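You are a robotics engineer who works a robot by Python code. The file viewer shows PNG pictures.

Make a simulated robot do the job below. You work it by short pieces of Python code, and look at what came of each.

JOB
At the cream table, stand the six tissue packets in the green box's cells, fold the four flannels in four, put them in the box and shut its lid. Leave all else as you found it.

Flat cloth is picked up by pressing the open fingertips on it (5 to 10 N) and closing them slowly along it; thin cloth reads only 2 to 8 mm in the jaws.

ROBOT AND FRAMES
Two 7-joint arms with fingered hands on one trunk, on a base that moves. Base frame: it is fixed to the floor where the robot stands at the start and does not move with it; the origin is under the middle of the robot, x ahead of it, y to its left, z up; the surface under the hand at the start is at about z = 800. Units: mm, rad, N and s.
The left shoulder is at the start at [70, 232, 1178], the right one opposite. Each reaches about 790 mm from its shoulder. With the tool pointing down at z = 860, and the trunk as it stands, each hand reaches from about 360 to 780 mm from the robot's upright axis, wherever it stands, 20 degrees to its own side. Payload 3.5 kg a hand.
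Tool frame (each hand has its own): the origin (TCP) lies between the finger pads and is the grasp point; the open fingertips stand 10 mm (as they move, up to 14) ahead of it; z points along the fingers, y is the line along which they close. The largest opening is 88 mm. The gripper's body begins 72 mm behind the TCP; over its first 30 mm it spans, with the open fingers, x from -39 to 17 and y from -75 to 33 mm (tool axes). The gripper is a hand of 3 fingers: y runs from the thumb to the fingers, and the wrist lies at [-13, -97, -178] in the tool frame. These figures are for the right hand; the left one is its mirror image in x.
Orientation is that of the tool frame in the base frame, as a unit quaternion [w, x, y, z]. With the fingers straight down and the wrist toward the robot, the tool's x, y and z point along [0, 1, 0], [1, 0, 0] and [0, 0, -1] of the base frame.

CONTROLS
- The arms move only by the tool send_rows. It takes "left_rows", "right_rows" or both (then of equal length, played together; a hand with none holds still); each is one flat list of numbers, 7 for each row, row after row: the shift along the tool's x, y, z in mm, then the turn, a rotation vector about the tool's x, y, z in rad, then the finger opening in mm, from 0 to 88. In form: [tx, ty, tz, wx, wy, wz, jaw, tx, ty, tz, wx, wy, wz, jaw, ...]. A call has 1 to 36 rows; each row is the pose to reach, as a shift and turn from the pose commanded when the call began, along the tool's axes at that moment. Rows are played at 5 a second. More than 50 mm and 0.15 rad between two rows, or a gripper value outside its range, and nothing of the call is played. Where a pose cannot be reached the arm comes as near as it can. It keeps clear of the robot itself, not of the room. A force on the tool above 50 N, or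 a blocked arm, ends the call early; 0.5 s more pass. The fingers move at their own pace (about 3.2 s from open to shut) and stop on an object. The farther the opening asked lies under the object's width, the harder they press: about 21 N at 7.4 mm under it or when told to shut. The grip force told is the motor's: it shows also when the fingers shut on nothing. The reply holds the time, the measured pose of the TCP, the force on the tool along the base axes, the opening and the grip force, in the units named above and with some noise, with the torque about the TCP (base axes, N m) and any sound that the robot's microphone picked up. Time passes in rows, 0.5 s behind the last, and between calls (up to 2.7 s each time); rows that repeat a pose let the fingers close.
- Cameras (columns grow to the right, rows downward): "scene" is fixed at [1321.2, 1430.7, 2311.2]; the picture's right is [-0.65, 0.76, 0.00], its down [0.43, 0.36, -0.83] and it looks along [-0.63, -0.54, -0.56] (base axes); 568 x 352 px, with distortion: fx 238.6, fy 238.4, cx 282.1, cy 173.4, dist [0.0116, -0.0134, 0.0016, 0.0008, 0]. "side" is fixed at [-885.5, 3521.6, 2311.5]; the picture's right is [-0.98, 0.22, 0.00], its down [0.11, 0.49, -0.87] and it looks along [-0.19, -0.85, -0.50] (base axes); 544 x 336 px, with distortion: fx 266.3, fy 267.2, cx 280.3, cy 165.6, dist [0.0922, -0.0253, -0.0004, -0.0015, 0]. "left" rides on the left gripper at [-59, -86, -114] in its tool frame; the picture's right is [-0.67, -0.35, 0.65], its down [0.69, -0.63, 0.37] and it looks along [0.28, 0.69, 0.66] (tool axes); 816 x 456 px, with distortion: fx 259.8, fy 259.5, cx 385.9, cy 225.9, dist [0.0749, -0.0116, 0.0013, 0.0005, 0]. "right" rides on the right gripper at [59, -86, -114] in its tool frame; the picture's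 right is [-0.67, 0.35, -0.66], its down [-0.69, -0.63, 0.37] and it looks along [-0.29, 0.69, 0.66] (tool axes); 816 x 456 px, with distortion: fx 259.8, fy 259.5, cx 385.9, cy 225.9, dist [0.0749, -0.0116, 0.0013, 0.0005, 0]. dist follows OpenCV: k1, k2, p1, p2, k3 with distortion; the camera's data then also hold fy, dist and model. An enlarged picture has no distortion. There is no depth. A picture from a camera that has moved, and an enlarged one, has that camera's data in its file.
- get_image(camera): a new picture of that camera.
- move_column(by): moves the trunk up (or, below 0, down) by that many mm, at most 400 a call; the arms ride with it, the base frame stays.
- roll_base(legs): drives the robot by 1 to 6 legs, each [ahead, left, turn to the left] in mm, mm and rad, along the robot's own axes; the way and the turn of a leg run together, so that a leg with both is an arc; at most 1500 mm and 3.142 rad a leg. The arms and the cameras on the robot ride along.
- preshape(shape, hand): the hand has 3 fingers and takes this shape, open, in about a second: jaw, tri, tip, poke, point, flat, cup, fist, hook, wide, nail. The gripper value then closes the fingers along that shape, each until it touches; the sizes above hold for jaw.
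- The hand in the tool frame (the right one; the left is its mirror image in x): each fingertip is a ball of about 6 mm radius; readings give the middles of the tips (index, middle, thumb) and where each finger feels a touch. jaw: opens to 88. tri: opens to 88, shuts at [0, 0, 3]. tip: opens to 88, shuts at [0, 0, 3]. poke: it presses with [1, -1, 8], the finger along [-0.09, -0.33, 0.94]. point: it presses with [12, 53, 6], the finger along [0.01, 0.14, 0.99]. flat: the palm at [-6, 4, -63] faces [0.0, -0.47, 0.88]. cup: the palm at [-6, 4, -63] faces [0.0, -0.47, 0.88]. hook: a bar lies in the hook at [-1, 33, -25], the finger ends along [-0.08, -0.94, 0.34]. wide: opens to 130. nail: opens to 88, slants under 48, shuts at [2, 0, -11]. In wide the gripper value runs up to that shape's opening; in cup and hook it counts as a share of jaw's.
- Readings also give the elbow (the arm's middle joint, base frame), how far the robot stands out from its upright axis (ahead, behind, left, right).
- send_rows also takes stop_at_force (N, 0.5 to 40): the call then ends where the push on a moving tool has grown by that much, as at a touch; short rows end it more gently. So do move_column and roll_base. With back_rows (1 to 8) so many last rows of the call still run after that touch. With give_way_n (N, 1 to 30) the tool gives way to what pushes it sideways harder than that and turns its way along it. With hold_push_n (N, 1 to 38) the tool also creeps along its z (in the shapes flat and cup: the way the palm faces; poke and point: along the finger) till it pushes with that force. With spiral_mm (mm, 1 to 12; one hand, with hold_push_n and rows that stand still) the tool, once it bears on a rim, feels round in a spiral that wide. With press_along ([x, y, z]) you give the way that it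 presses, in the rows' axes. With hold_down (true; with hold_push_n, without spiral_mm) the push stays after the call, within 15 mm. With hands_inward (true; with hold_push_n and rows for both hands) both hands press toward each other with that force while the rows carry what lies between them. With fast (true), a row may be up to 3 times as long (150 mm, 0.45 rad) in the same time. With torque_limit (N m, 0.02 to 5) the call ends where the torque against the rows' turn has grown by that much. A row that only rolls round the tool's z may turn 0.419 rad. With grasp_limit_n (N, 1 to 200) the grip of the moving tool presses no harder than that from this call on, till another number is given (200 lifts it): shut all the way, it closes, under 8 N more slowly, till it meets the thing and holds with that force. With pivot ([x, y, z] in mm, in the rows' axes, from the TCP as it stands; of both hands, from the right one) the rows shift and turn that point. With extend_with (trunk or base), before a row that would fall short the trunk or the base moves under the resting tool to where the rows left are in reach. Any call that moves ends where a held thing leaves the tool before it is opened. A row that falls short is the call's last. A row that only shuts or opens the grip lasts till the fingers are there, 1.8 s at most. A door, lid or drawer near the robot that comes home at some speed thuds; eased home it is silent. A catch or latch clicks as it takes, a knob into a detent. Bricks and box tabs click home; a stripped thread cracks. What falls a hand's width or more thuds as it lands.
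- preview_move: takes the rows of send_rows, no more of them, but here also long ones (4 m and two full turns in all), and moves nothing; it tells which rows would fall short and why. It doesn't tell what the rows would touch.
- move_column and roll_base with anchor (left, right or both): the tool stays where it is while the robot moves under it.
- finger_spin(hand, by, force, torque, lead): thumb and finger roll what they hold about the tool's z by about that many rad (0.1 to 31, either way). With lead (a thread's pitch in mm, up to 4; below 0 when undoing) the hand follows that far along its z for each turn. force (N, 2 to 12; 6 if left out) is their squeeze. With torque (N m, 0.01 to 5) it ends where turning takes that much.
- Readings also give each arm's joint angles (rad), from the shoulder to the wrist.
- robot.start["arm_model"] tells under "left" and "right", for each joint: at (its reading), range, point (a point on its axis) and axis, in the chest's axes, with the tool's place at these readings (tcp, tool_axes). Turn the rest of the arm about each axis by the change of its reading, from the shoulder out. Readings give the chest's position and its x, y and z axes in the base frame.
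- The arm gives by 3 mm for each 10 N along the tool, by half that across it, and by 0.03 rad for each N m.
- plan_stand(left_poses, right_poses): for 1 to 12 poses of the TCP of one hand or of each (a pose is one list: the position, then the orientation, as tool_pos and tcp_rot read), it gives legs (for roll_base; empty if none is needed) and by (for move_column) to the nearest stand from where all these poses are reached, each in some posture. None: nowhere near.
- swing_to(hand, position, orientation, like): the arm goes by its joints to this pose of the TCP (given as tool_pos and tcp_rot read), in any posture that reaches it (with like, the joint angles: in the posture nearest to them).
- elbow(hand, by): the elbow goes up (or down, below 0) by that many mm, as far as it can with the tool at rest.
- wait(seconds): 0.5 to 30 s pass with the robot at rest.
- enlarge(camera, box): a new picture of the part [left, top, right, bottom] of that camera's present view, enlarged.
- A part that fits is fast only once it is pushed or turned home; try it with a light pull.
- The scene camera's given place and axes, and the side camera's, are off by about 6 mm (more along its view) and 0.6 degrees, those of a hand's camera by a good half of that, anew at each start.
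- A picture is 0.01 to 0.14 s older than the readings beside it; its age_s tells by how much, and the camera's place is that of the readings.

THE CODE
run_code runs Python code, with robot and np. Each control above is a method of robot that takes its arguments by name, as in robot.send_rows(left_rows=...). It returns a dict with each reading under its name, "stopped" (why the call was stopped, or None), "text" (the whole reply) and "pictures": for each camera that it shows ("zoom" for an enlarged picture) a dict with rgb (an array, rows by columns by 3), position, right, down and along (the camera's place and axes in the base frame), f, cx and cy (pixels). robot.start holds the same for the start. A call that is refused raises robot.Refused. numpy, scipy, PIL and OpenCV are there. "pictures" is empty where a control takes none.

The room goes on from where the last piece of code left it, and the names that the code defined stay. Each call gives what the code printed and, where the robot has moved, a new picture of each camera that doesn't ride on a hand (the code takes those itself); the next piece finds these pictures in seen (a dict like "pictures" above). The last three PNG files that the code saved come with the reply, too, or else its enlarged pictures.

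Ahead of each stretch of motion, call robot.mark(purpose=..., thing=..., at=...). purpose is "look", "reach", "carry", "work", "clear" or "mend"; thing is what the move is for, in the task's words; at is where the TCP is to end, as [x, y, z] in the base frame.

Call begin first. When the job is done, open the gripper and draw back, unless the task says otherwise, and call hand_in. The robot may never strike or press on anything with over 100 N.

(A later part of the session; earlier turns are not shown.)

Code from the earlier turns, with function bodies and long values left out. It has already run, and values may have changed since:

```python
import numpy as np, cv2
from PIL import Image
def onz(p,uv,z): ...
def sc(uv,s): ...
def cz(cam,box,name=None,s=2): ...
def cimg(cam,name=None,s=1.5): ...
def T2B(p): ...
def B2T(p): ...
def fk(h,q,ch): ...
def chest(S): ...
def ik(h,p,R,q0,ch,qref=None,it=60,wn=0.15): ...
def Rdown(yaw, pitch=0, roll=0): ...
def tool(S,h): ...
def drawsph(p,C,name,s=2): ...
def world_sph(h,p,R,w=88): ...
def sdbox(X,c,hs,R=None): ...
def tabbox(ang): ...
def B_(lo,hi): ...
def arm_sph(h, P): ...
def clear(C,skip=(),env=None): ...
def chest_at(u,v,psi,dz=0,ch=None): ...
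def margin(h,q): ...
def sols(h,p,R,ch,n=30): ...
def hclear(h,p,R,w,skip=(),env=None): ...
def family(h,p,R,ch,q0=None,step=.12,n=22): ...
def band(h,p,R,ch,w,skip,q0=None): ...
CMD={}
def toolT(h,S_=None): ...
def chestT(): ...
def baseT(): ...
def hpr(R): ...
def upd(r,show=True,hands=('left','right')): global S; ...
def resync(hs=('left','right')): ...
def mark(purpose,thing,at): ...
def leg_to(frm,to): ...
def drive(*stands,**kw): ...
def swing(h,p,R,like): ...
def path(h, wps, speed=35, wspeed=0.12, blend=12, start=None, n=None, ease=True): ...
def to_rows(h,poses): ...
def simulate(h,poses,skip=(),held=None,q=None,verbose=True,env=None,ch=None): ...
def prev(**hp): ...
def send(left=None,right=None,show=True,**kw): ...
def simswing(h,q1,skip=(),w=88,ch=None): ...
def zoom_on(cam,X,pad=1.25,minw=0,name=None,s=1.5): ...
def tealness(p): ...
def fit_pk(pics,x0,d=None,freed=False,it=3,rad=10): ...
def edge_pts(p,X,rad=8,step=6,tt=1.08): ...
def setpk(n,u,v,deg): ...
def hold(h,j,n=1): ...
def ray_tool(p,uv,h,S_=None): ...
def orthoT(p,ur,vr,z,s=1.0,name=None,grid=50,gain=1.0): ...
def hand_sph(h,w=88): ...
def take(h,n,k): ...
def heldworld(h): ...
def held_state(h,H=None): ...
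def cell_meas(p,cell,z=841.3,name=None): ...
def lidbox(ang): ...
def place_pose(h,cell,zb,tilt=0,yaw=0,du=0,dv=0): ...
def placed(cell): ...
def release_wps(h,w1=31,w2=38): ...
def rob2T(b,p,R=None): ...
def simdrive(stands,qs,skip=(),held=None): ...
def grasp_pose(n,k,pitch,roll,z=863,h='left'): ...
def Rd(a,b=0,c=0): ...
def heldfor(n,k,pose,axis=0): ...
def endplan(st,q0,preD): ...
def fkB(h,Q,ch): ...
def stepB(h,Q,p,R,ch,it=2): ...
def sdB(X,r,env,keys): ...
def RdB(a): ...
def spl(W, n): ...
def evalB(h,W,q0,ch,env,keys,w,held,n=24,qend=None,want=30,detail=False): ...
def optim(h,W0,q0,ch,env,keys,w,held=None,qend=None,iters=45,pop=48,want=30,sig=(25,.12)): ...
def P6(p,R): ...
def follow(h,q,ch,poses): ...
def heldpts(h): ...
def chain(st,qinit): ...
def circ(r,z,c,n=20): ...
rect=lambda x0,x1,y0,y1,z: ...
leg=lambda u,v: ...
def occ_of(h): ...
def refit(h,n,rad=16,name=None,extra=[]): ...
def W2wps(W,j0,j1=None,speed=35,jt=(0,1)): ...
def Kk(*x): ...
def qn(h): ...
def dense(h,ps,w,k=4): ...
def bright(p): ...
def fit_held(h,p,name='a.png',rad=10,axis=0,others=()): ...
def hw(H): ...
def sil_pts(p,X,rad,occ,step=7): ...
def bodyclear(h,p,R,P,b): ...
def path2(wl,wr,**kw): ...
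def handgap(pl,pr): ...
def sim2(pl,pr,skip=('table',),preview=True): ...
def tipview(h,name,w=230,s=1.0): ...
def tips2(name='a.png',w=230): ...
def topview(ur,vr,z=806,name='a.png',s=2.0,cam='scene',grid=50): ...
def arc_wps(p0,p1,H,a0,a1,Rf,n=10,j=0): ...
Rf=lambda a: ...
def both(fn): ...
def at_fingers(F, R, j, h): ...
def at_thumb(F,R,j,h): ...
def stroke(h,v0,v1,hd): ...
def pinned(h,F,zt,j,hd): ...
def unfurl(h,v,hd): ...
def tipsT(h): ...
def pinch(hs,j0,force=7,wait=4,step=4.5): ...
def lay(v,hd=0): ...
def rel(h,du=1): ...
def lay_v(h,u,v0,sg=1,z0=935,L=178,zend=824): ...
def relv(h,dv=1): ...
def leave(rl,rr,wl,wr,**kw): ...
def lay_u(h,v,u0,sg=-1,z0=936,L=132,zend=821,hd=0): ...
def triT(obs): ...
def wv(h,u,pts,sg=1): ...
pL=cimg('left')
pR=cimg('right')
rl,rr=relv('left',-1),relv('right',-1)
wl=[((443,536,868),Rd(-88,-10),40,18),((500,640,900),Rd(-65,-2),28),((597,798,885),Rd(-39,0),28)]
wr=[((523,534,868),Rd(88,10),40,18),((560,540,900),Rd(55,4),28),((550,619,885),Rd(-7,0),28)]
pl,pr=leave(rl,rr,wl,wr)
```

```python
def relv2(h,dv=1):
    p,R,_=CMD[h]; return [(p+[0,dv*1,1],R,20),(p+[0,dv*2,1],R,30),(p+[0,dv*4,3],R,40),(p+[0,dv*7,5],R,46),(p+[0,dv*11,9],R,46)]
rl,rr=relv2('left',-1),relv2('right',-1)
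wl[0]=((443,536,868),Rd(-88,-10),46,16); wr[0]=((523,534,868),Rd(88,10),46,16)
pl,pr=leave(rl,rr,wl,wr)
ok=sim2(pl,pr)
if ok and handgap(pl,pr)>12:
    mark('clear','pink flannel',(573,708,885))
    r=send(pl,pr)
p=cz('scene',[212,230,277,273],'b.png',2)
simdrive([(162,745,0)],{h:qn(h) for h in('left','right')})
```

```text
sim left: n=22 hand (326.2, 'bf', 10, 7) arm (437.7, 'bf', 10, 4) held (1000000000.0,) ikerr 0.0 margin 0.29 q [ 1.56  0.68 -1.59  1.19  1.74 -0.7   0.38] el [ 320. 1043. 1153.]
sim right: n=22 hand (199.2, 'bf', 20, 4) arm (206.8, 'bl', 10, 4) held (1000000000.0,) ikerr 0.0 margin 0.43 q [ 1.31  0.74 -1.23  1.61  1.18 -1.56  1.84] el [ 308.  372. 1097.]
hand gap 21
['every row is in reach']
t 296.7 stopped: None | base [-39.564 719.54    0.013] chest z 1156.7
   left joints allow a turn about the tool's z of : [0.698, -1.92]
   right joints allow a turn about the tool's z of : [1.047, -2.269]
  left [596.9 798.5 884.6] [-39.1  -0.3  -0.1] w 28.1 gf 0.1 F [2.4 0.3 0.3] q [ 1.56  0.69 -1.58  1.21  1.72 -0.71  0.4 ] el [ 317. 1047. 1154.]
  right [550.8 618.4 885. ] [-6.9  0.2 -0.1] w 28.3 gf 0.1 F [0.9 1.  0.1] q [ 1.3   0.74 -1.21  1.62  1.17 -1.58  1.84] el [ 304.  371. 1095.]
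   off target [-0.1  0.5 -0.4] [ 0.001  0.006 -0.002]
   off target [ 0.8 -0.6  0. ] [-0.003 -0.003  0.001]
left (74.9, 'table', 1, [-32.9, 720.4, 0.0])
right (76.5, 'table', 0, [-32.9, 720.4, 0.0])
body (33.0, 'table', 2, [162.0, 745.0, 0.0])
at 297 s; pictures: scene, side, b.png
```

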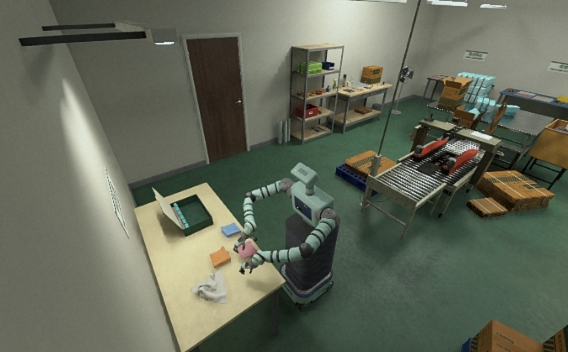

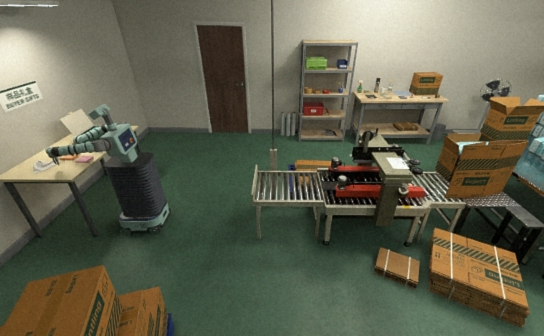

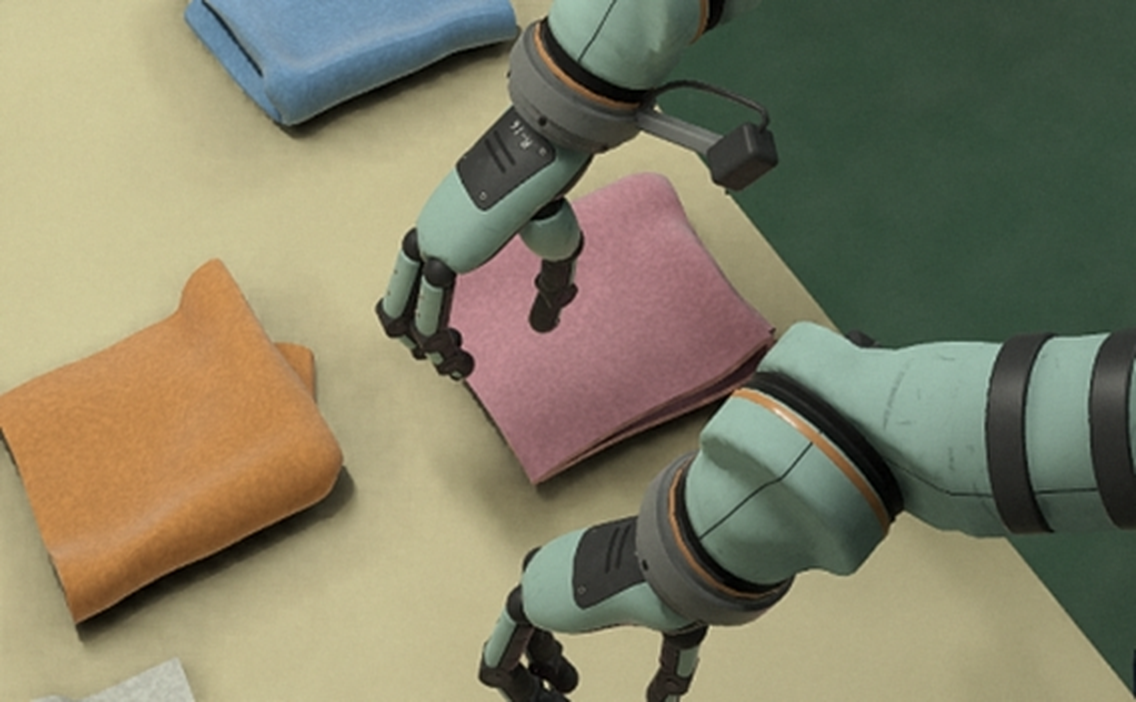

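```python
mark('reach','white flannel',(776,734,885))
r=drive((160,748,0))
pL=cimg('left');pR=cimg('right'); Image.fromarray(np.hstack([pL['rgb'],pR['rgb']])).save('a.png')
im1=orthoT(pL,(700,900),(740,900),806,3,'b.png',grid=25)
im2=orthoT(pR,(690,850),(590,750),806,3,'c.png',grid=25)
```

```text
t 298.9 stopped: None | base [161.808 750.176   0.   ] chest z 1156.7
  left [799.3 817.7 883.5] [-39.9  -0.3  -0.1] w 28.1 gf 0.0 F [ 1.1 -0.9  0.7] q [ 1.56  0.69 -1.58  1.21  1.72 -0.71  0.39] el [ 522. 1070. 1153.]
  right [750.1 638.2 883.3] [-7.7  0.1 -0.2] w 28.3 gf 0.0 F [-1.6 -0.3  0.7] q [ 1.3   0.74 -1.21  1.62  1.17 -1.58  1.84] el [ 499.  395. 1095.]
at 299 s; pictures: scene, side, a.png, b.png, c.png
```

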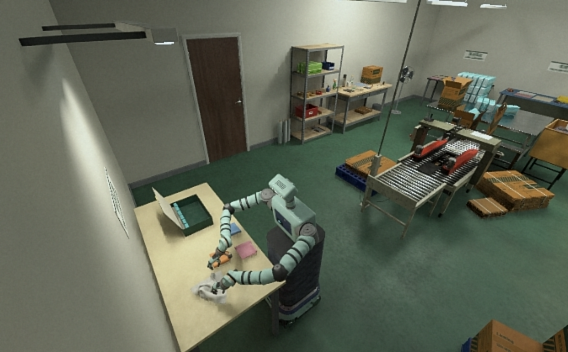

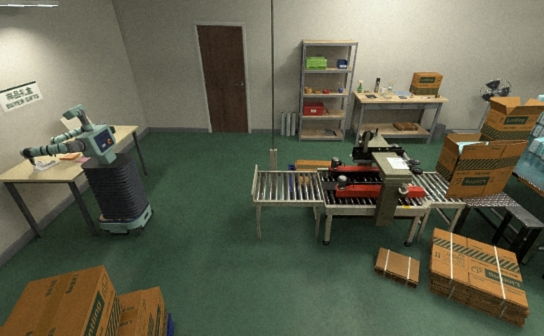

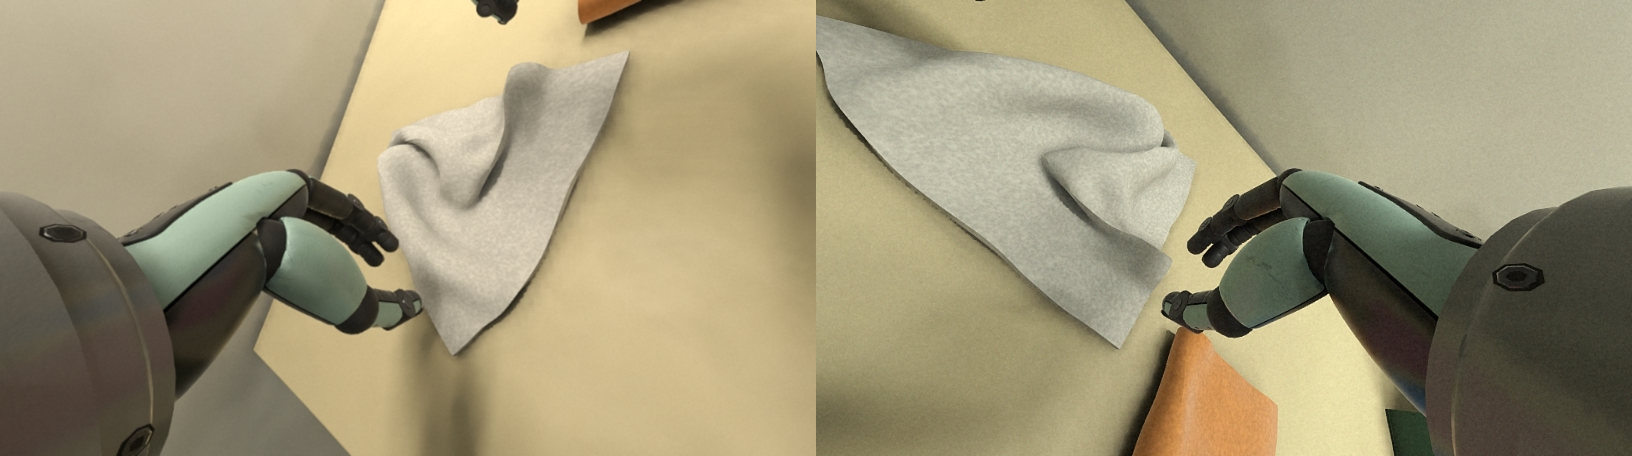

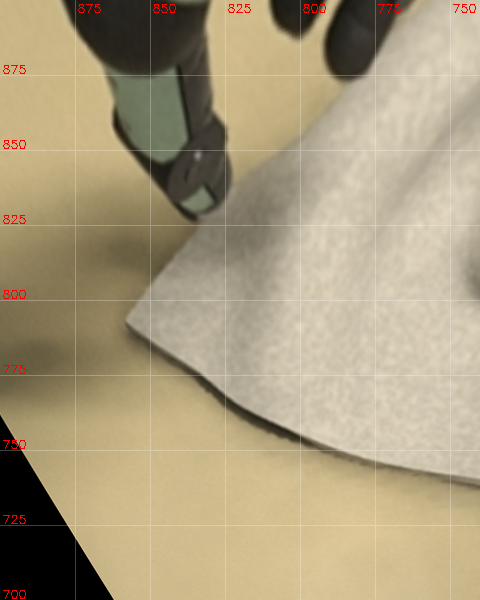

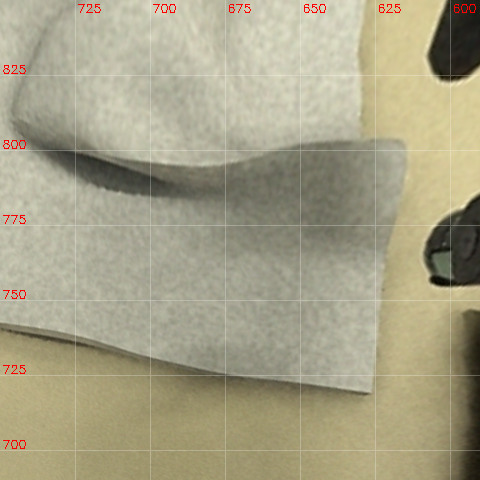

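```python
pl,pr=path2([((801.7,823,835),Rd(-37,0),28,28),((801.7,823,818),None,28,12)],[((749.2,645,835),Rd(-6.5,0),28,28),((749.2,645,818),None,28,12)])
ok=sim2(pl,pr)
if ok:
    mark('reach','white flannel',(775,734,811))
    r=send(pl,pr,show=False)
    if not r['stopped']:
        pinch(('left','right'),28,7,wait=4)
tips2('a.png'); p=cz('scene',[185,258,245,308],'b.png',2)
```

```text
sim left: n=5 hand (271.7, 'wall', 10, 3) arm (363.1, 'wall', 10, 0) held (1000000000.0,) ikerr 0.0 margin 0.96 q [ 1.45  0.59 -1.61  1.08  1.62 -0.59  0.4 ] el [ 525. 1054. 1111.]
sim right: n=5 hand (321.1, 'wall', 5, 0) arm (248.0, 'bl', 5, 4) held (1000000000.0,) ikerr 0.0 margin 0.92 q [ 1.21  0.66 -1.26  1.5   1.   -1.42  1.79] el [ 497.  410. 1058.]
hand gap 71
['every row is in reach']
t 304.6 stopped: None | base [161.808 750.176   0.   ] chest z 1156.9
   left_mean force : [1.19, -0.56, 5.09]
   right_mean force : [0.33, 0.09, 5.23]
   left joints allow a turn about the tool's z of : [0.0, 0.0]
   right joints allow a turn about the tool's z of : [1.571, -0.873]
  left [800.7 823.  811.8] [-36.9   0.    0.1] w 7.6 gf 20.8 F [2.6 1.3 6.4] q [ 1.44  0.59 -1.59  1.07  1.6  -0.6   0.39] el [ 520. 1053. 1107.]
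  right [747.6 644.9 810.9] [-6.8  0.3 -0.2] w 6.6 gf 21.1 F [ 0.9 -0.2  7.8] q [ 1.19  0.65 -1.26  1.5   0.98 -1.42  1.79] el [ 492.  410. 1053.]
   off target [-1.   0.  -6.2] [ 0.001 -0.002  0.002]
   off target [-1.6 -0.1 -7.1] [-0.004 -0.004 -0.004]
left tips [[803.4, 811.9, 809.7], [810.6, 826.6, 810.8], [794.6, 824.4, 810.6]]
right tips [[755.2, 644.7, 808.9], [754.5, 635.5, 809.0], [742.4, 644.7, 809.1]]
at 305 s; pictures: scene, side, a.png, b.png
```

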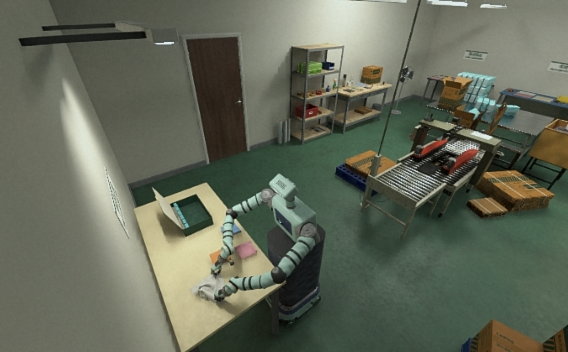

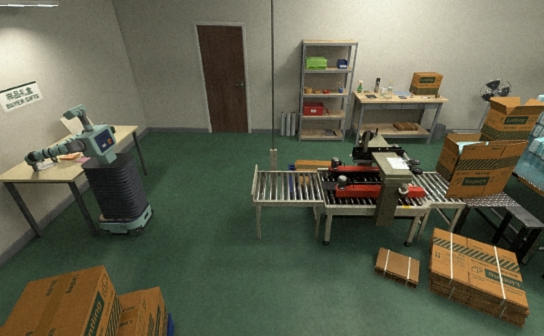

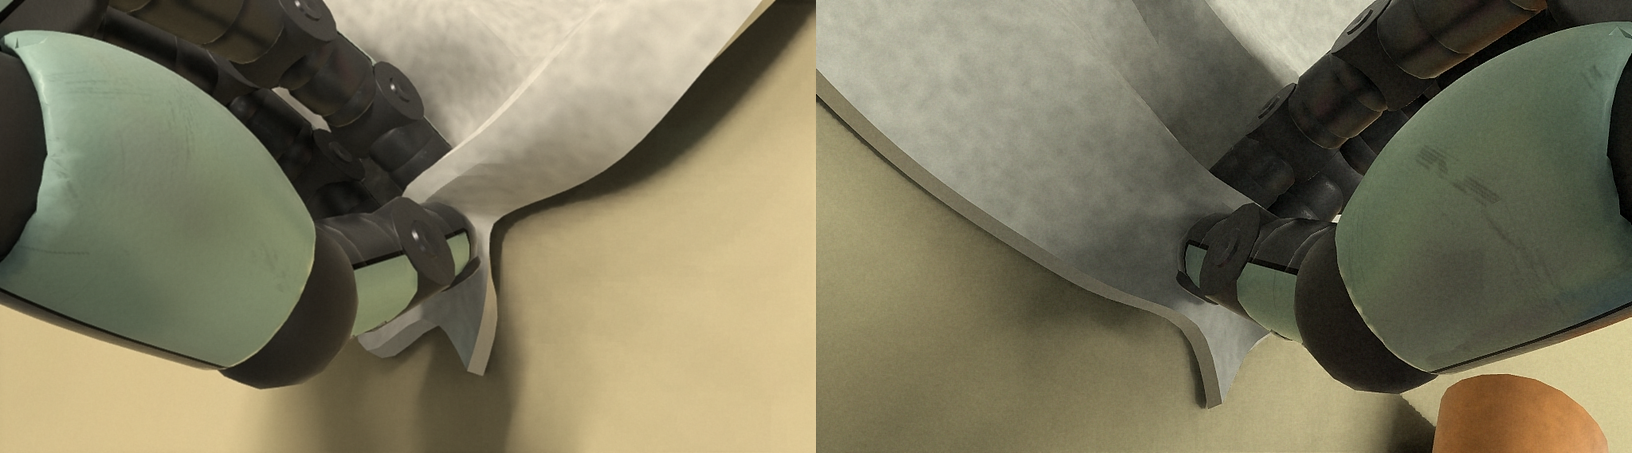

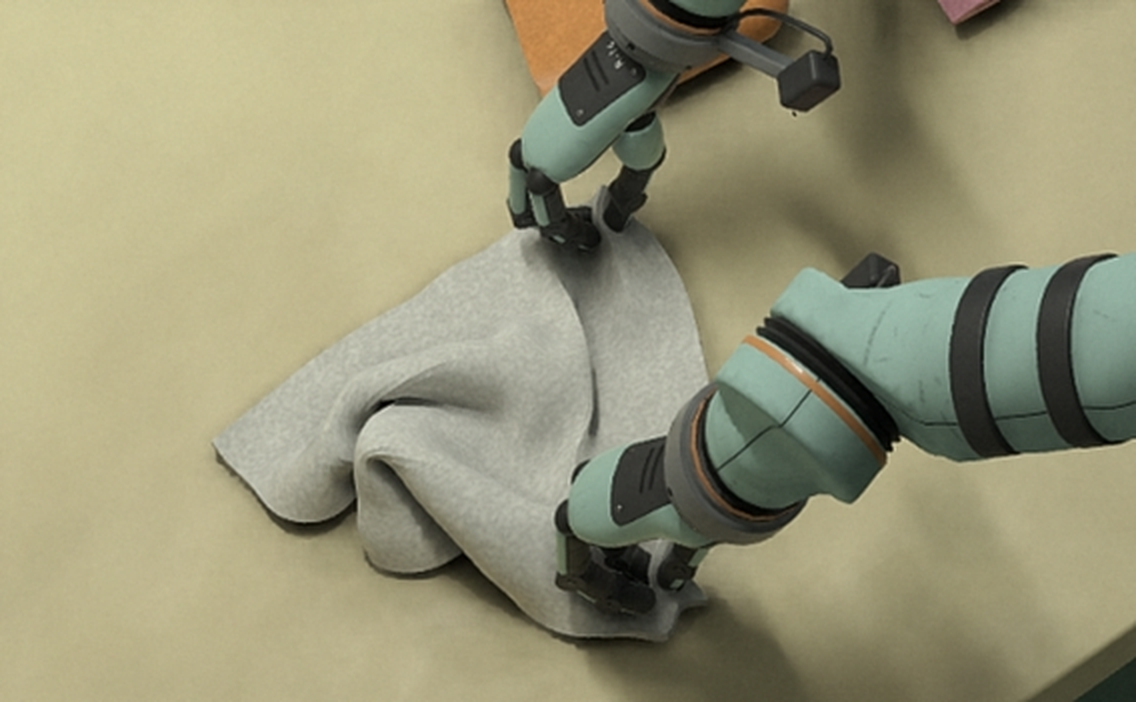

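```python
pl,pr=path2([((798,825,840),Rd(-35,0),0,12),((740,855,925),Rd(-18,0),0,24),((660,876,1010),Rd(-4,0),0,24),((628,880,1035),Rd(0,0),0,18)],
            [((746,646,840),Rd(-6.5,0),0,12),((712,660,925),Rd(-4,0),0,24),((654,677,1010),Rd(-1,0),0,24),((628,680,1035),Rd(0,0),0,18)])
ok=sim2(pl,pr)
print([round(float(np.linalg.norm(a_[0]-b_[0]))) for a_,b_ in zip(pl,pr)])
```

```text
sim left: n=16 hand (278.1, 'wall', 10, 0) arm (367.2, 'wall', 10, 0) held (1000000000.0,) ikerr 0.0 margin 0.3 q [ 2.01  1.15 -1.7   2.21  1.57 -1.42  2.02] el [ 450. 1155. 1296.]
sim right: n=16 hand (329.8, 'wall', 5, 0) arm (248.6, 'bl', 5, 0) held (1000000000.0,) ikerr 0.0 margin 0.39 q [ 1.57  0.89 -1.13  2.12  1.69 -1.99  2.18] el [ 502.  382. 1190.]
hand gap 32
['every row is in reach']
[186, 186, 187, 188, 190, 193, 195, 197, 198, 198, 198, 199, 199, 199, 200, 200]
at 305 s; pictures: scene, side
```

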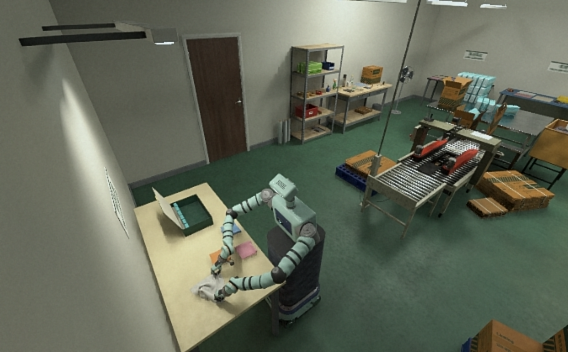

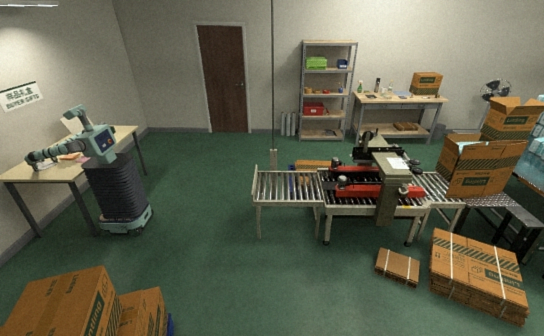

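```python
pl,pr=path2([((798,825,840),Rd(-35,0),0,12),((742,855,925),Rd(-18,3),0,24),((665,876,1008),Rd(-4,8),0,24),((635,880,1030),Rd(0,10),0,18)],
            [((746,646,840),Rd(-6.5,0),0,12),((714,660,925),Rd(-4,3),0,24),((659,677,1008),Rd(-1,8),0,24),((635,680,1030),Rd(0,10),0,18)])
ok=sim2(pl,pr)
if ok:
    mark('work','white flannel',(635,780,1030))
    send(pl,pr)
pL=cimg('left');pR=cimg('right'); Image.fromarray(np.hstack([pL['rgb'],pR['rgb']])).save('a.png')
p=cz('scene',[195,235,290,305],'b.png',2)
p2=zoom_on('side',T2B([[560,640,800],[760,920,1080],[560,920,800],[760,640,1080]]),name='c.png',s=2,pad=1.1)
```

```text
sim left: n=15 hand (278.1, 'wall', 10, 0) arm (367.2, 'wall', 10, 0) held (1000000000.0,) ikerr 0.0 margin 0.21 q [ 1.9   1.15 -1.64  2.3   1.34 -1.53  2.2 ] el [ 456. 1162. 1275.]
sim right: n=15 hand (329.8, 'wall', 5, 0) arm (248.6, 'bl', 5, 0) held (1000000000.0,) ikerr 0.0 margin 0.3 q [ 1.51  0.87 -1.15  2.21  1.48 -2.04  2.27] el [ 502.  381. 1172.]
hand gap 32
['every row is in reach']
t 308.1 stopped: None | base [161.808 750.176   0.   ] chest z 1156.9
   left joints allow a turn about the tool's z of : [2.618, -0.698]
   right joints allow a turn about the tool's z of : [0.524, -2.793]
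  left [ 634.   880.6 1030.5] [-0.2 10.  -0.2] w 2.5 gf 20.6 F [ 2.5 -4.6 -1.3] q [ 1.87  1.17 -1.6   2.32  1.35 -1.56  2.2 ] el [ 454. 1165. 1269.]
  right [ 635.7  679.4 1031.1] [-0.   9.6  0.1] w 1.7 gf 21.2 F [0.8 3.2 0. ] q [ 1.53  0.88 -1.15  2.21  1.5  -2.04  2.28] el [ 501.  380. 1176.]
   off target [-1.   0.6  0.5] [-0.003  0.    -0.005]
   off target [ 0.7 -0.6  1.1] [0.001 0.007 0.   ]
at 309 s; pictures: scene, side, a.png, b.png, c.png
```

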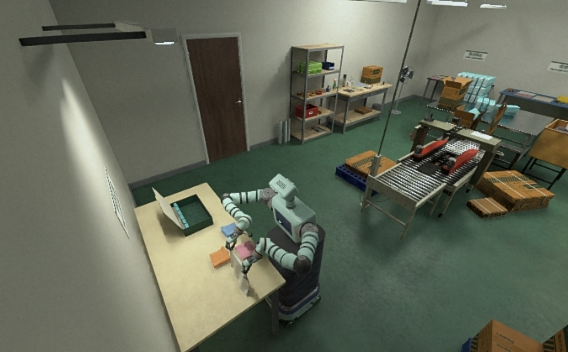

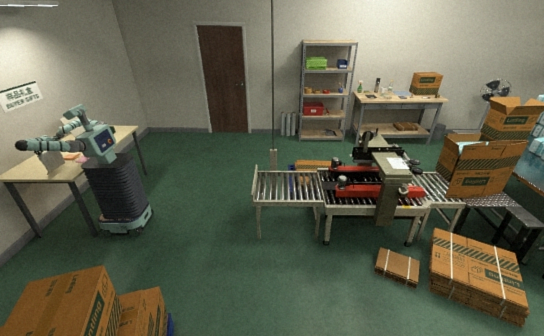

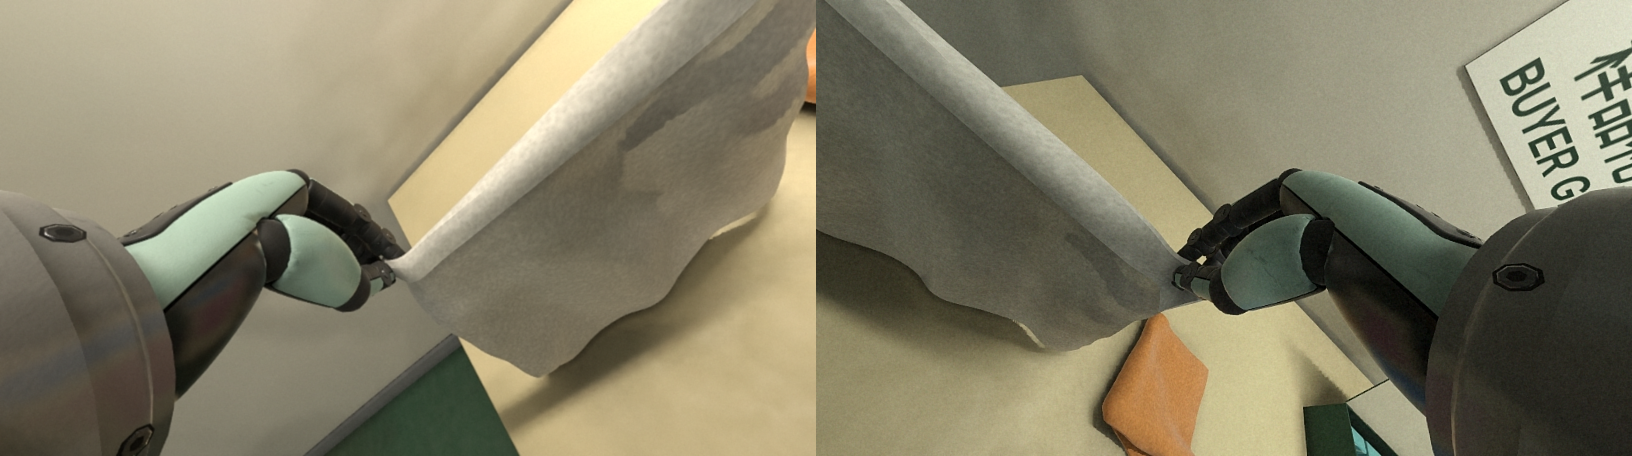

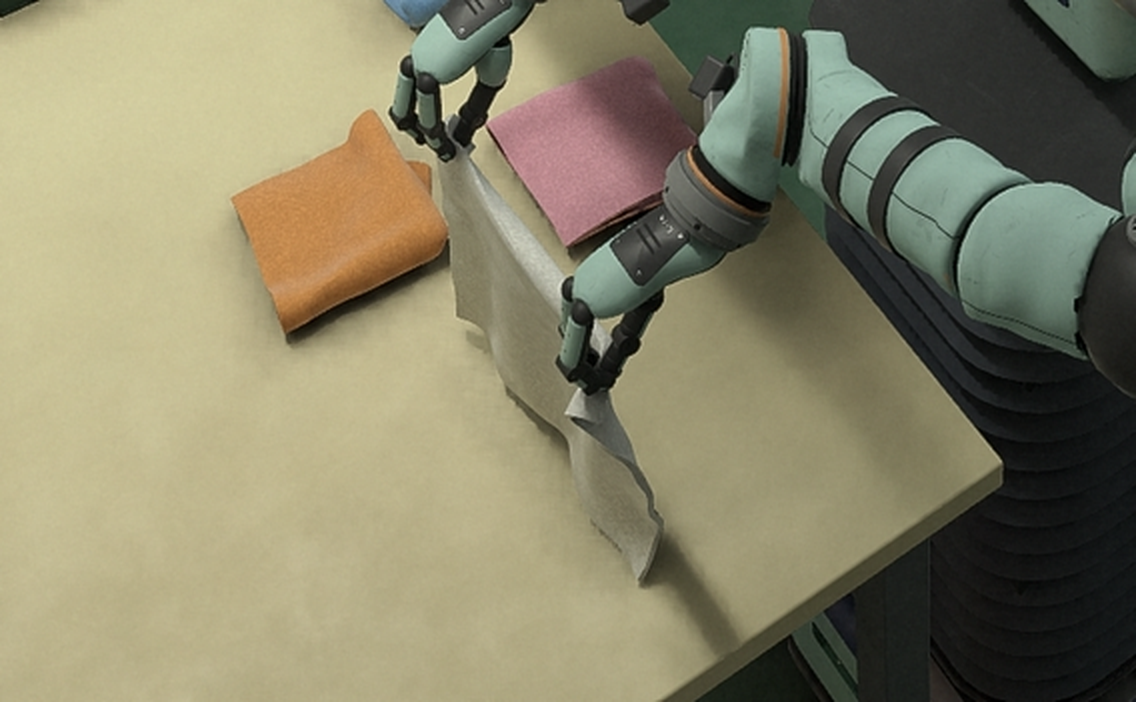

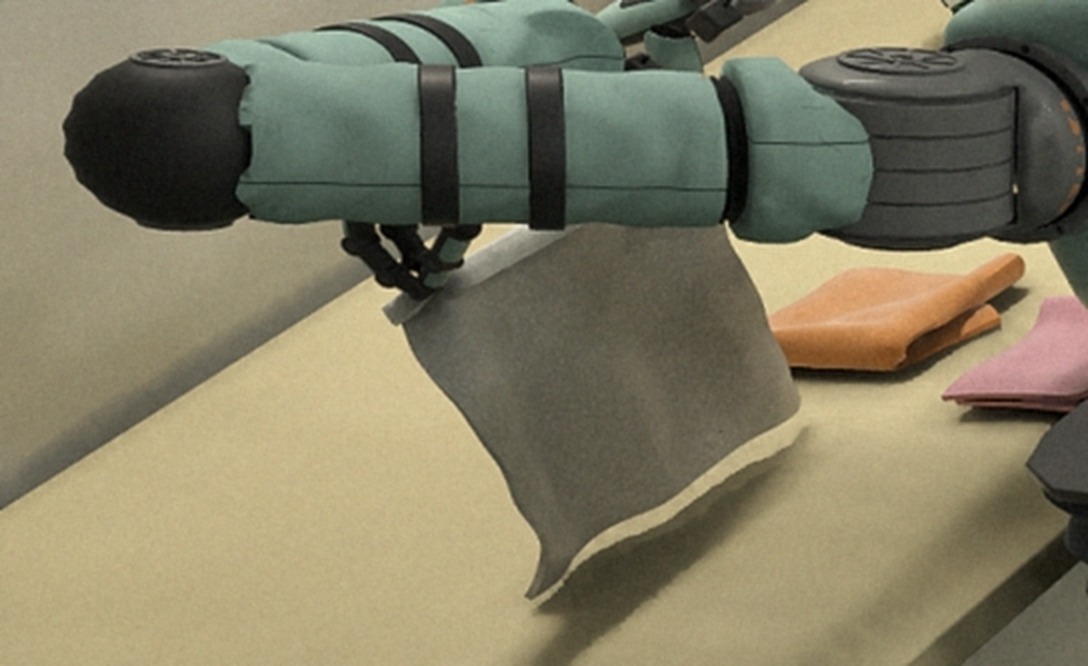

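```python
tips2('a.png',200)
pz=cz('scene',[236,268,266,298],'b.png',1.6)
print('bottom left',triT([(p,sc((642,584),2)),(p2,sc((529,599),2))]))
print('bottom right',triT([(p,sc((458,316),2)),(p2,sc((800,408),2))]))
print(tipsT('left'),tipsT('right'))
```

```text
bottom left (array([643.2, 906. , 824.6]), array([4.9, 4.9]))
bottom right (array([646.7, 654.1, 815.7]), array([2.7, 2.7]))
[[ 641.1  875.  1028.9]
 [ 641.1  889.3 1029.3]
 [ 636.3  886.2 1032.1]] [[ 643.1  687.1 1028.4]
 [ 642.1  670.8 1030.1]
 [ 630.7  682.3 1028.2]]
at 313 s; pictures: a.png, b.png
```

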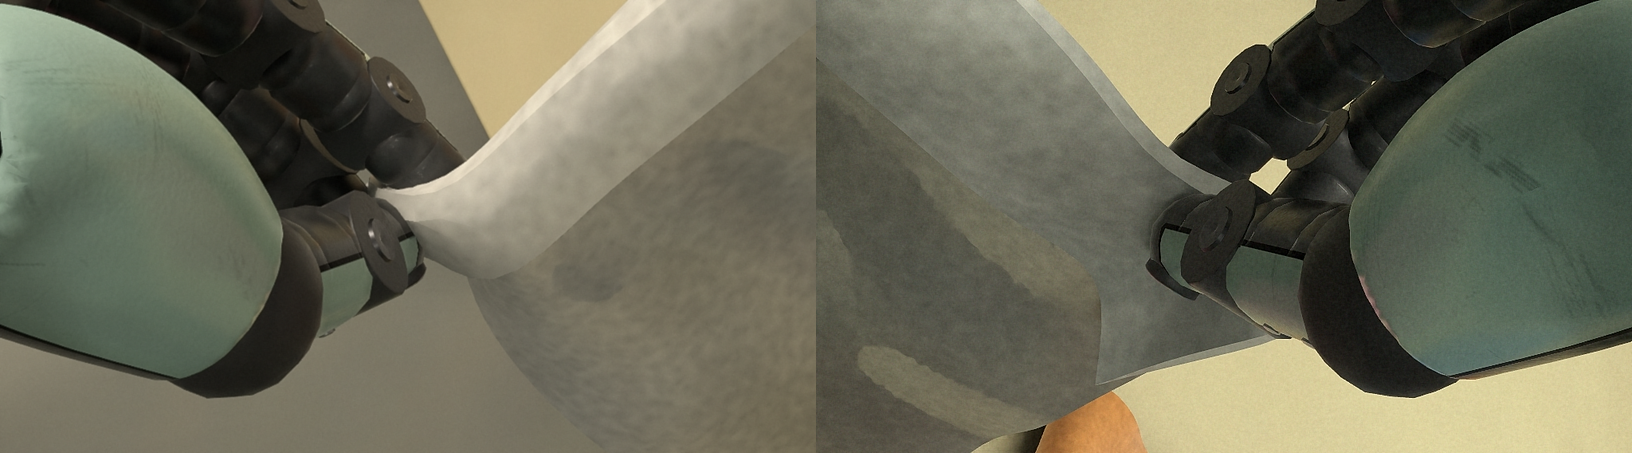

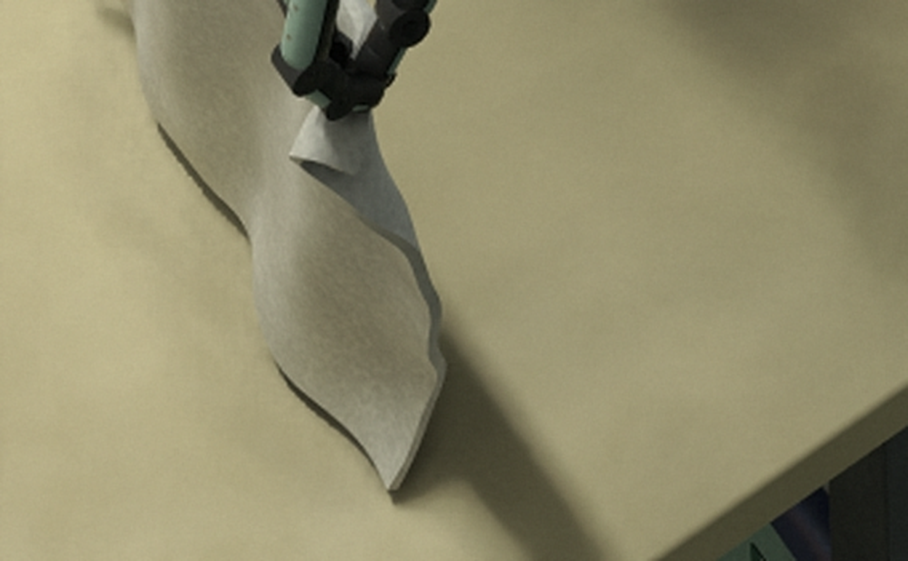

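```python
def wu(v,pts): return [(np.array([u,v,z]),Rd(0,pt),0,sp) for u,z,pt,sp in pts]
pts=[(588,1036,-10,16),(600,1021,-12,11),(632,1004,-12,12),(668,976,-10,15),(738,900,-4,17)]
pl,pr=path2(wu(877,pts),wu(681,pts))
ok=sim2(pl,pr)
if ok and handgap(pl,pr)>15:
    mark('work','white flannel',(738,779,900))
    send(pl,pr)
pL=cimg('left');pR=cimg('right'); Image.fromarray(np.hstack([pL['rgb'],pR['rgb']])).save('a.png')
p=cz('scene',[195,250,275,310],'b.png',2)
p2=zoom_on('side',T2B([[560,640,800],[760,920,920],[560,920,800],[760,640,920]]),name='c.png',s=2,pad=1.1)
```

```text
sim left: n=18 hand (338.0, 'wall', 5, 17) arm (437.1, 'wall', 10, 17) held (1000000000.0,) ikerr 0.0 margin 0.21 q [ 1.6   0.87 -1.6   1.66  1.34 -1.21  1.7 ] el [ 506. 1117. 1180.]
sim right: n=18 hand (338.0, 'wall', 5, 17) arm (268.7, 'bf', 5, 17) held (1000000000.0,) ikerr 0.0 margin 0.31 q [ 1.28  0.64 -1.09  1.57  1.25 -1.63  1.66] el [ 506.  422. 1082.]
hand gap 28
['every row is in reach']
t 319.0 stopped: None | base [161.808 750.176   0.   ] chest z 1156.5
   left joints allow a turn about the tool's z of : [2.094, -1.745]
   right joints allow a turn about the tool's z of : [1.571, -1.92]
  left [737.6 877.2 899.9] [ 0.  -4.3 -0.2] w 2.4 gf 21.1 F [ 0.8 -1.4 -0.1] q [ 1.61  0.88 -1.62  1.68  1.35 -1.2   1.71] el [ 504. 1118. 1185.]
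  right [739.2 681.  899.9] [ 0.1 -4.3  0.1] w 1.5 gf 21.4 F [-0.9  1.1  0. ] q [ 1.29  0.65 -1.1   1.58  1.27 -1.64  1.67] el [ 507.  420. 1086.]
   off target [-0.4  0.2 -0.1] [-0.004  0.005  0.001]
   off target [ 1.2  0.  -0.1] [0.002 0.006 0.002]
at 319 s; pictures: scene, side, a.png, b.png, c.png
```

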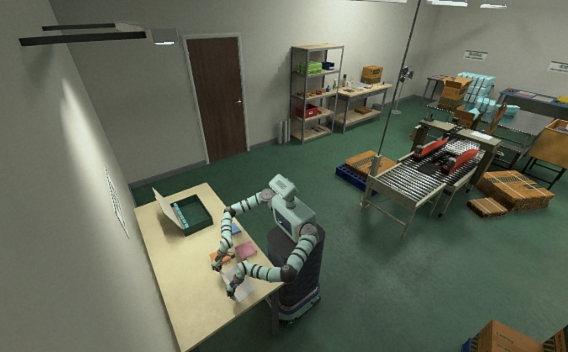

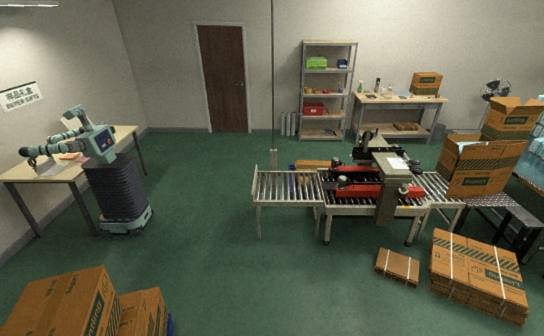

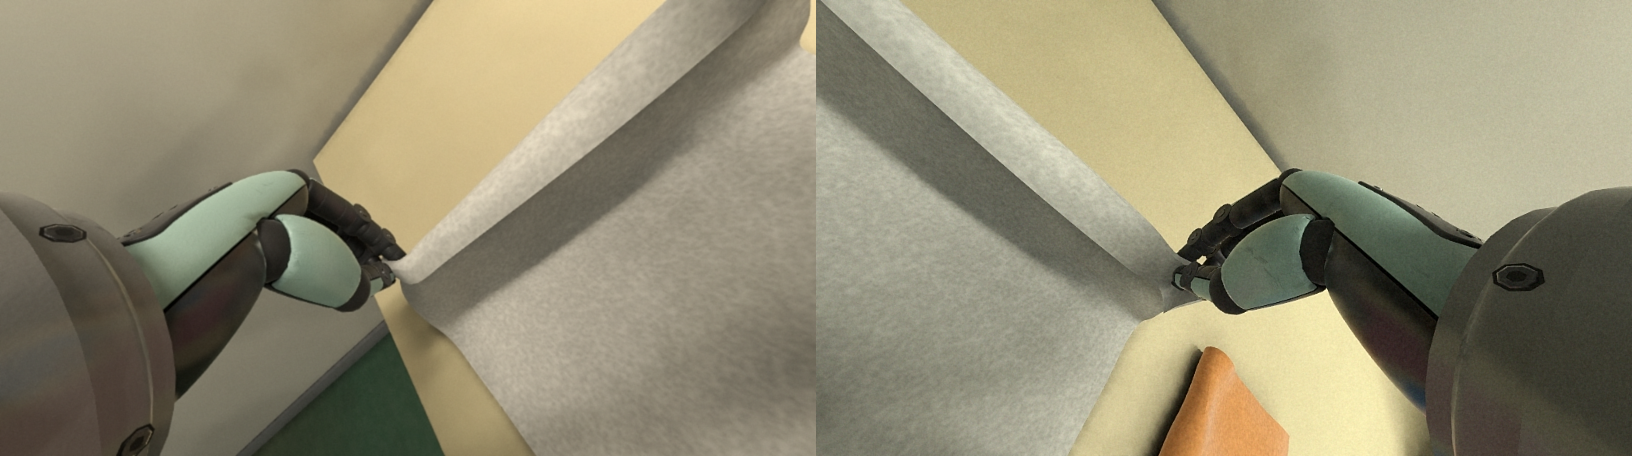

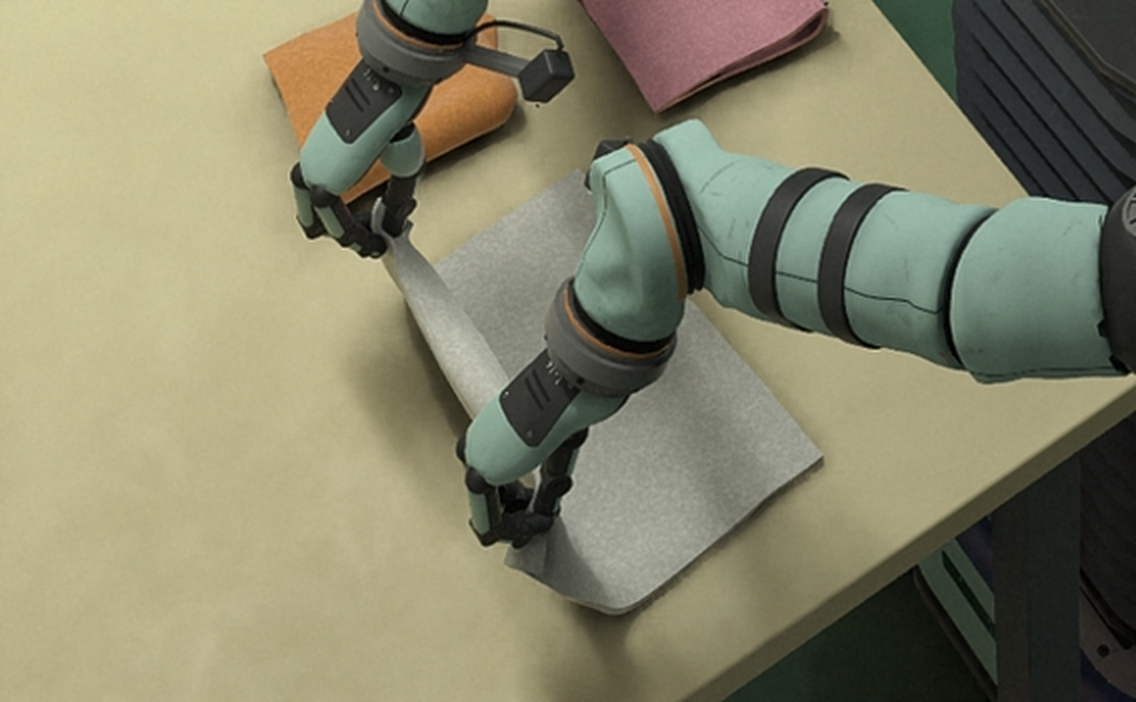

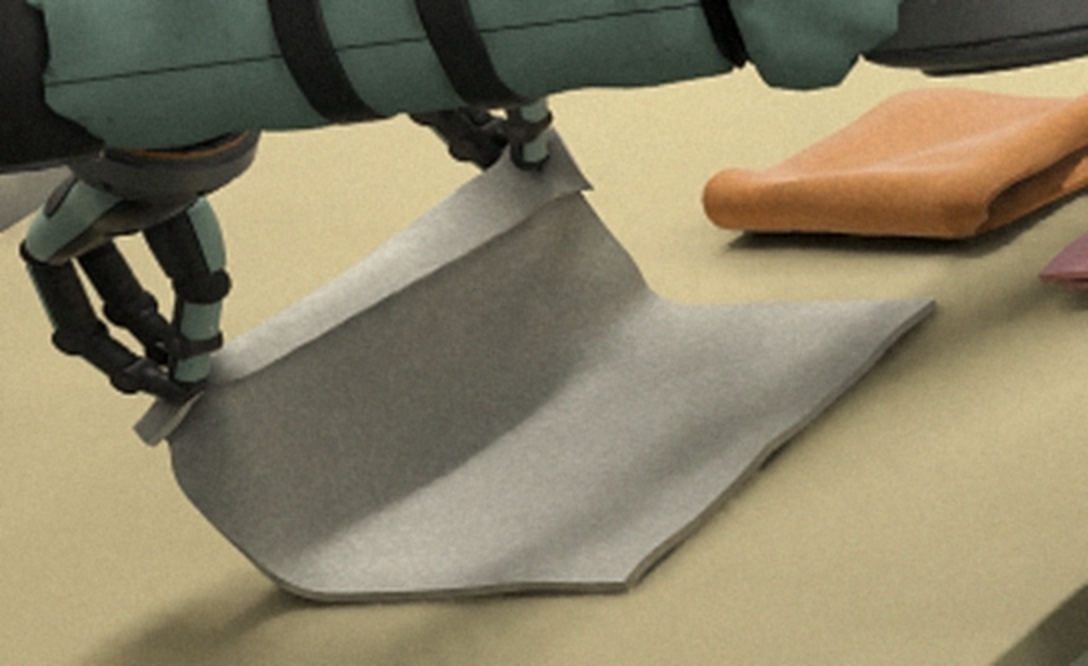

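```python
print('L',triT([(p,sc((822,459),2)),(p2,sc((627,583),2))]), B2T(onz(p,sc((822,459),2),806.3)[0]).round(1))
print('R',B2T(onz(p2,sc((933,301),2),806.3)[0]).round(1), 'L via side',B2T(onz(p2,sc((627,583),2),806.3)[0]).round(1))
orthoT(p,(540,780),(630,930),806,2.5,'a.png')
orthoT(p2,(540,780),(630,930),806,2.5,'b.png')
```

```text
L (array([585.9, 891.9, 803.7]), array([1., 1.])) [587.2 894.3 806.3]
R [608.9 650.2 806.3] L via side [582.4 894.4 806.3]
at 319 s; pictures: a.png, b.png
```

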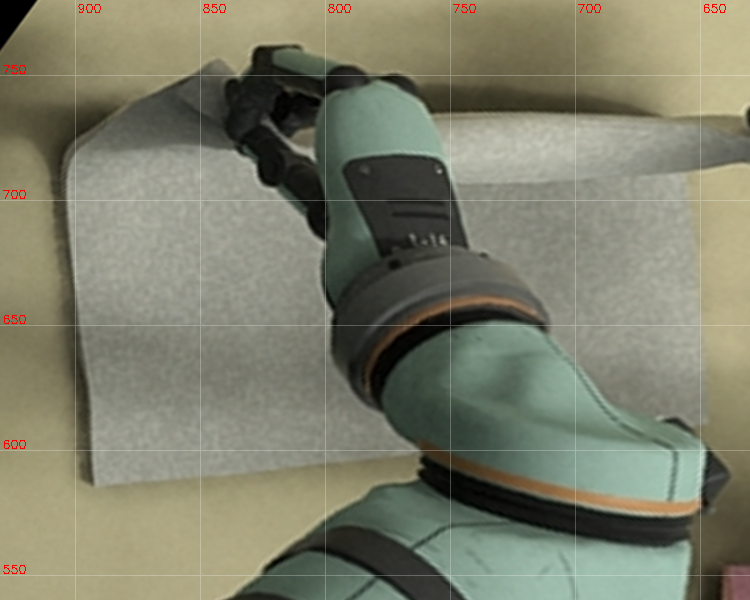

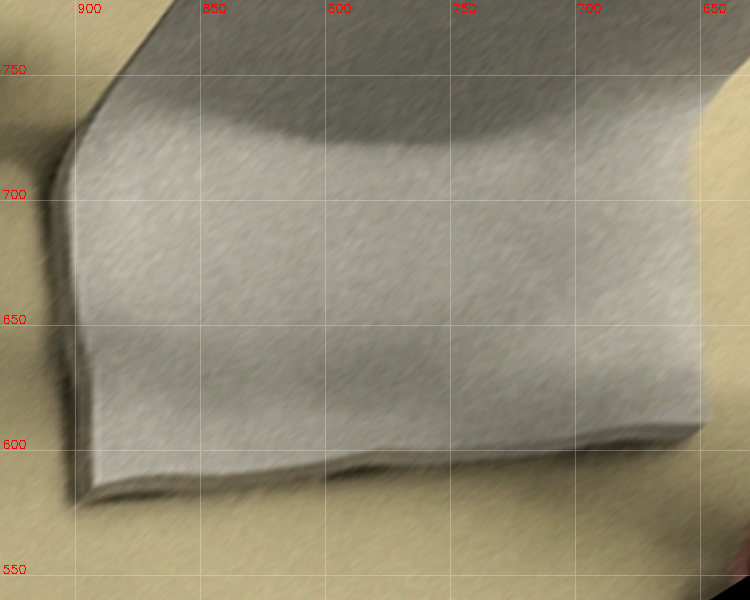

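```python
wl=[((700,875,902),Rd(2,-4),0,15),((652,873,884),Rd(4,-8),0,15),((621,871,858),Rd(5.5,-12),0,13),((600,870,838),Rd(5.6,-15),0,10),((603,870,819),Rd(5.6,-15),0,8)]
wr=[((715,680,898),Rd(2,-4),0,15),((681,678,879),Rd(4,-8),0,15),((656,677,856),Rd(5.5,-12),0,13),((637,676,838),Rd(5.6,-15),0,10),((640,676,819),Rd(5.6,-15),0,8)]
# same timing for both hands: build from a common parameter
def pathpair(wl,wr,**kw):
    pl=path('left',wl,**kw)
    sp=[];pa,pb=CMD['left'][0],CMD['right'][0]
    w2=[]
    for a_,b_ in zip(wl,wr):
        la=np.linalg.norm(np.array(a_[0])-pa); lb=np.linalg.norm(np.array(b_[0])-pb); pa,pb=np.array(a_[0],float),np.array(b_[0],float)
        w2.append((b_[0],b_[1],b_[2],(a_[3] if len(a_)>3 else 35)*max(lb,1e-3)/max(la,1e-3)))
    return pl,path('right',w2,n=len(pl),**kw)
pl,pr=pathpair(wl,wr)
ok=sim2(pl,pr)
print([round(float(np.linalg.norm(a_[0]-b_[0]))) for a_,b_ in zip(pl,pr)])
if ok and handgap(pl,pr)>15:
    mark('work','white flannel',(621,773,819))
    send(pl,pr)
pL=cimg('left');pR=cimg('right'); Image.fromarray(np.hstack([pL['rgb'],pR['rgb']])).save('a.png')
p=cz('scene',[195,250,275,310],'b.png',2)
p2=zoom_on('side',T2B([[560,640,800],[760,920,860],[560,920,800],[760,640,860]]),name='c.png',s=2,pad=1.1)
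```

```text
sim left: n=16 hand (345.2, 'wall', 5, 0) arm (443.6, 'wall', 10, 0) held (1000000000.0,) ikerr 0.0 margin 0.49 q [ 1.5   0.87 -1.72  1.98  1.3  -1.35  2.14] el [ 502. 1127. 1150.]
sim right: n=16 hand (342.3, 'wall', 10, 0) arm (233.2, 'bl', 5, 15) held (1000000000.0,) ikerr 0.0 margin 0.7 q [ 1.13  0.69 -1.19  1.77  1.3  -1.64  1.71] el [ 483.  395. 1044.]
hand gap 28
['every row is in reach']
[196, 196, 196, 196, 196, 197, 197, 197, 197, 197, 197, 197, 197, 197, 197, 197]
t 322.7 stopped: None | base [161.808 750.176   0.   ] chest z 1157.3
   left joints allow a turn about the tool's z of : [0.873, -1.571]
   right joints allow a turn about the tool's z of : [1.047, -2.443]
  left [602.6 870.1 820.2] [  5.4 -14.8   0. ] w 1.0 gf 21.3 F [ 1.1 -2.5  4.9] q [ 1.5   0.88 -1.72  1.99  1.29 -1.35  2.14] el [ 499. 1127. 1152.]
  right [639.6 675.9 820. ] [  5.8 -15.    0.2] w 1.5 gf 21.1 F [0.1 3.2 1.6] q [ 1.13  0.69 -1.18  1.78  1.3  -1.64  1.71] el [ 481.  394. 1045.]
   off target [-0.4  0.1  1.2] [ 0.001 -0.003 -0.003]
   off target [-0.4 -0.1  1. ] [0.004 0.    0.002]
at 323 s; pictures: scene, side, a.png, b.png, c.png
```

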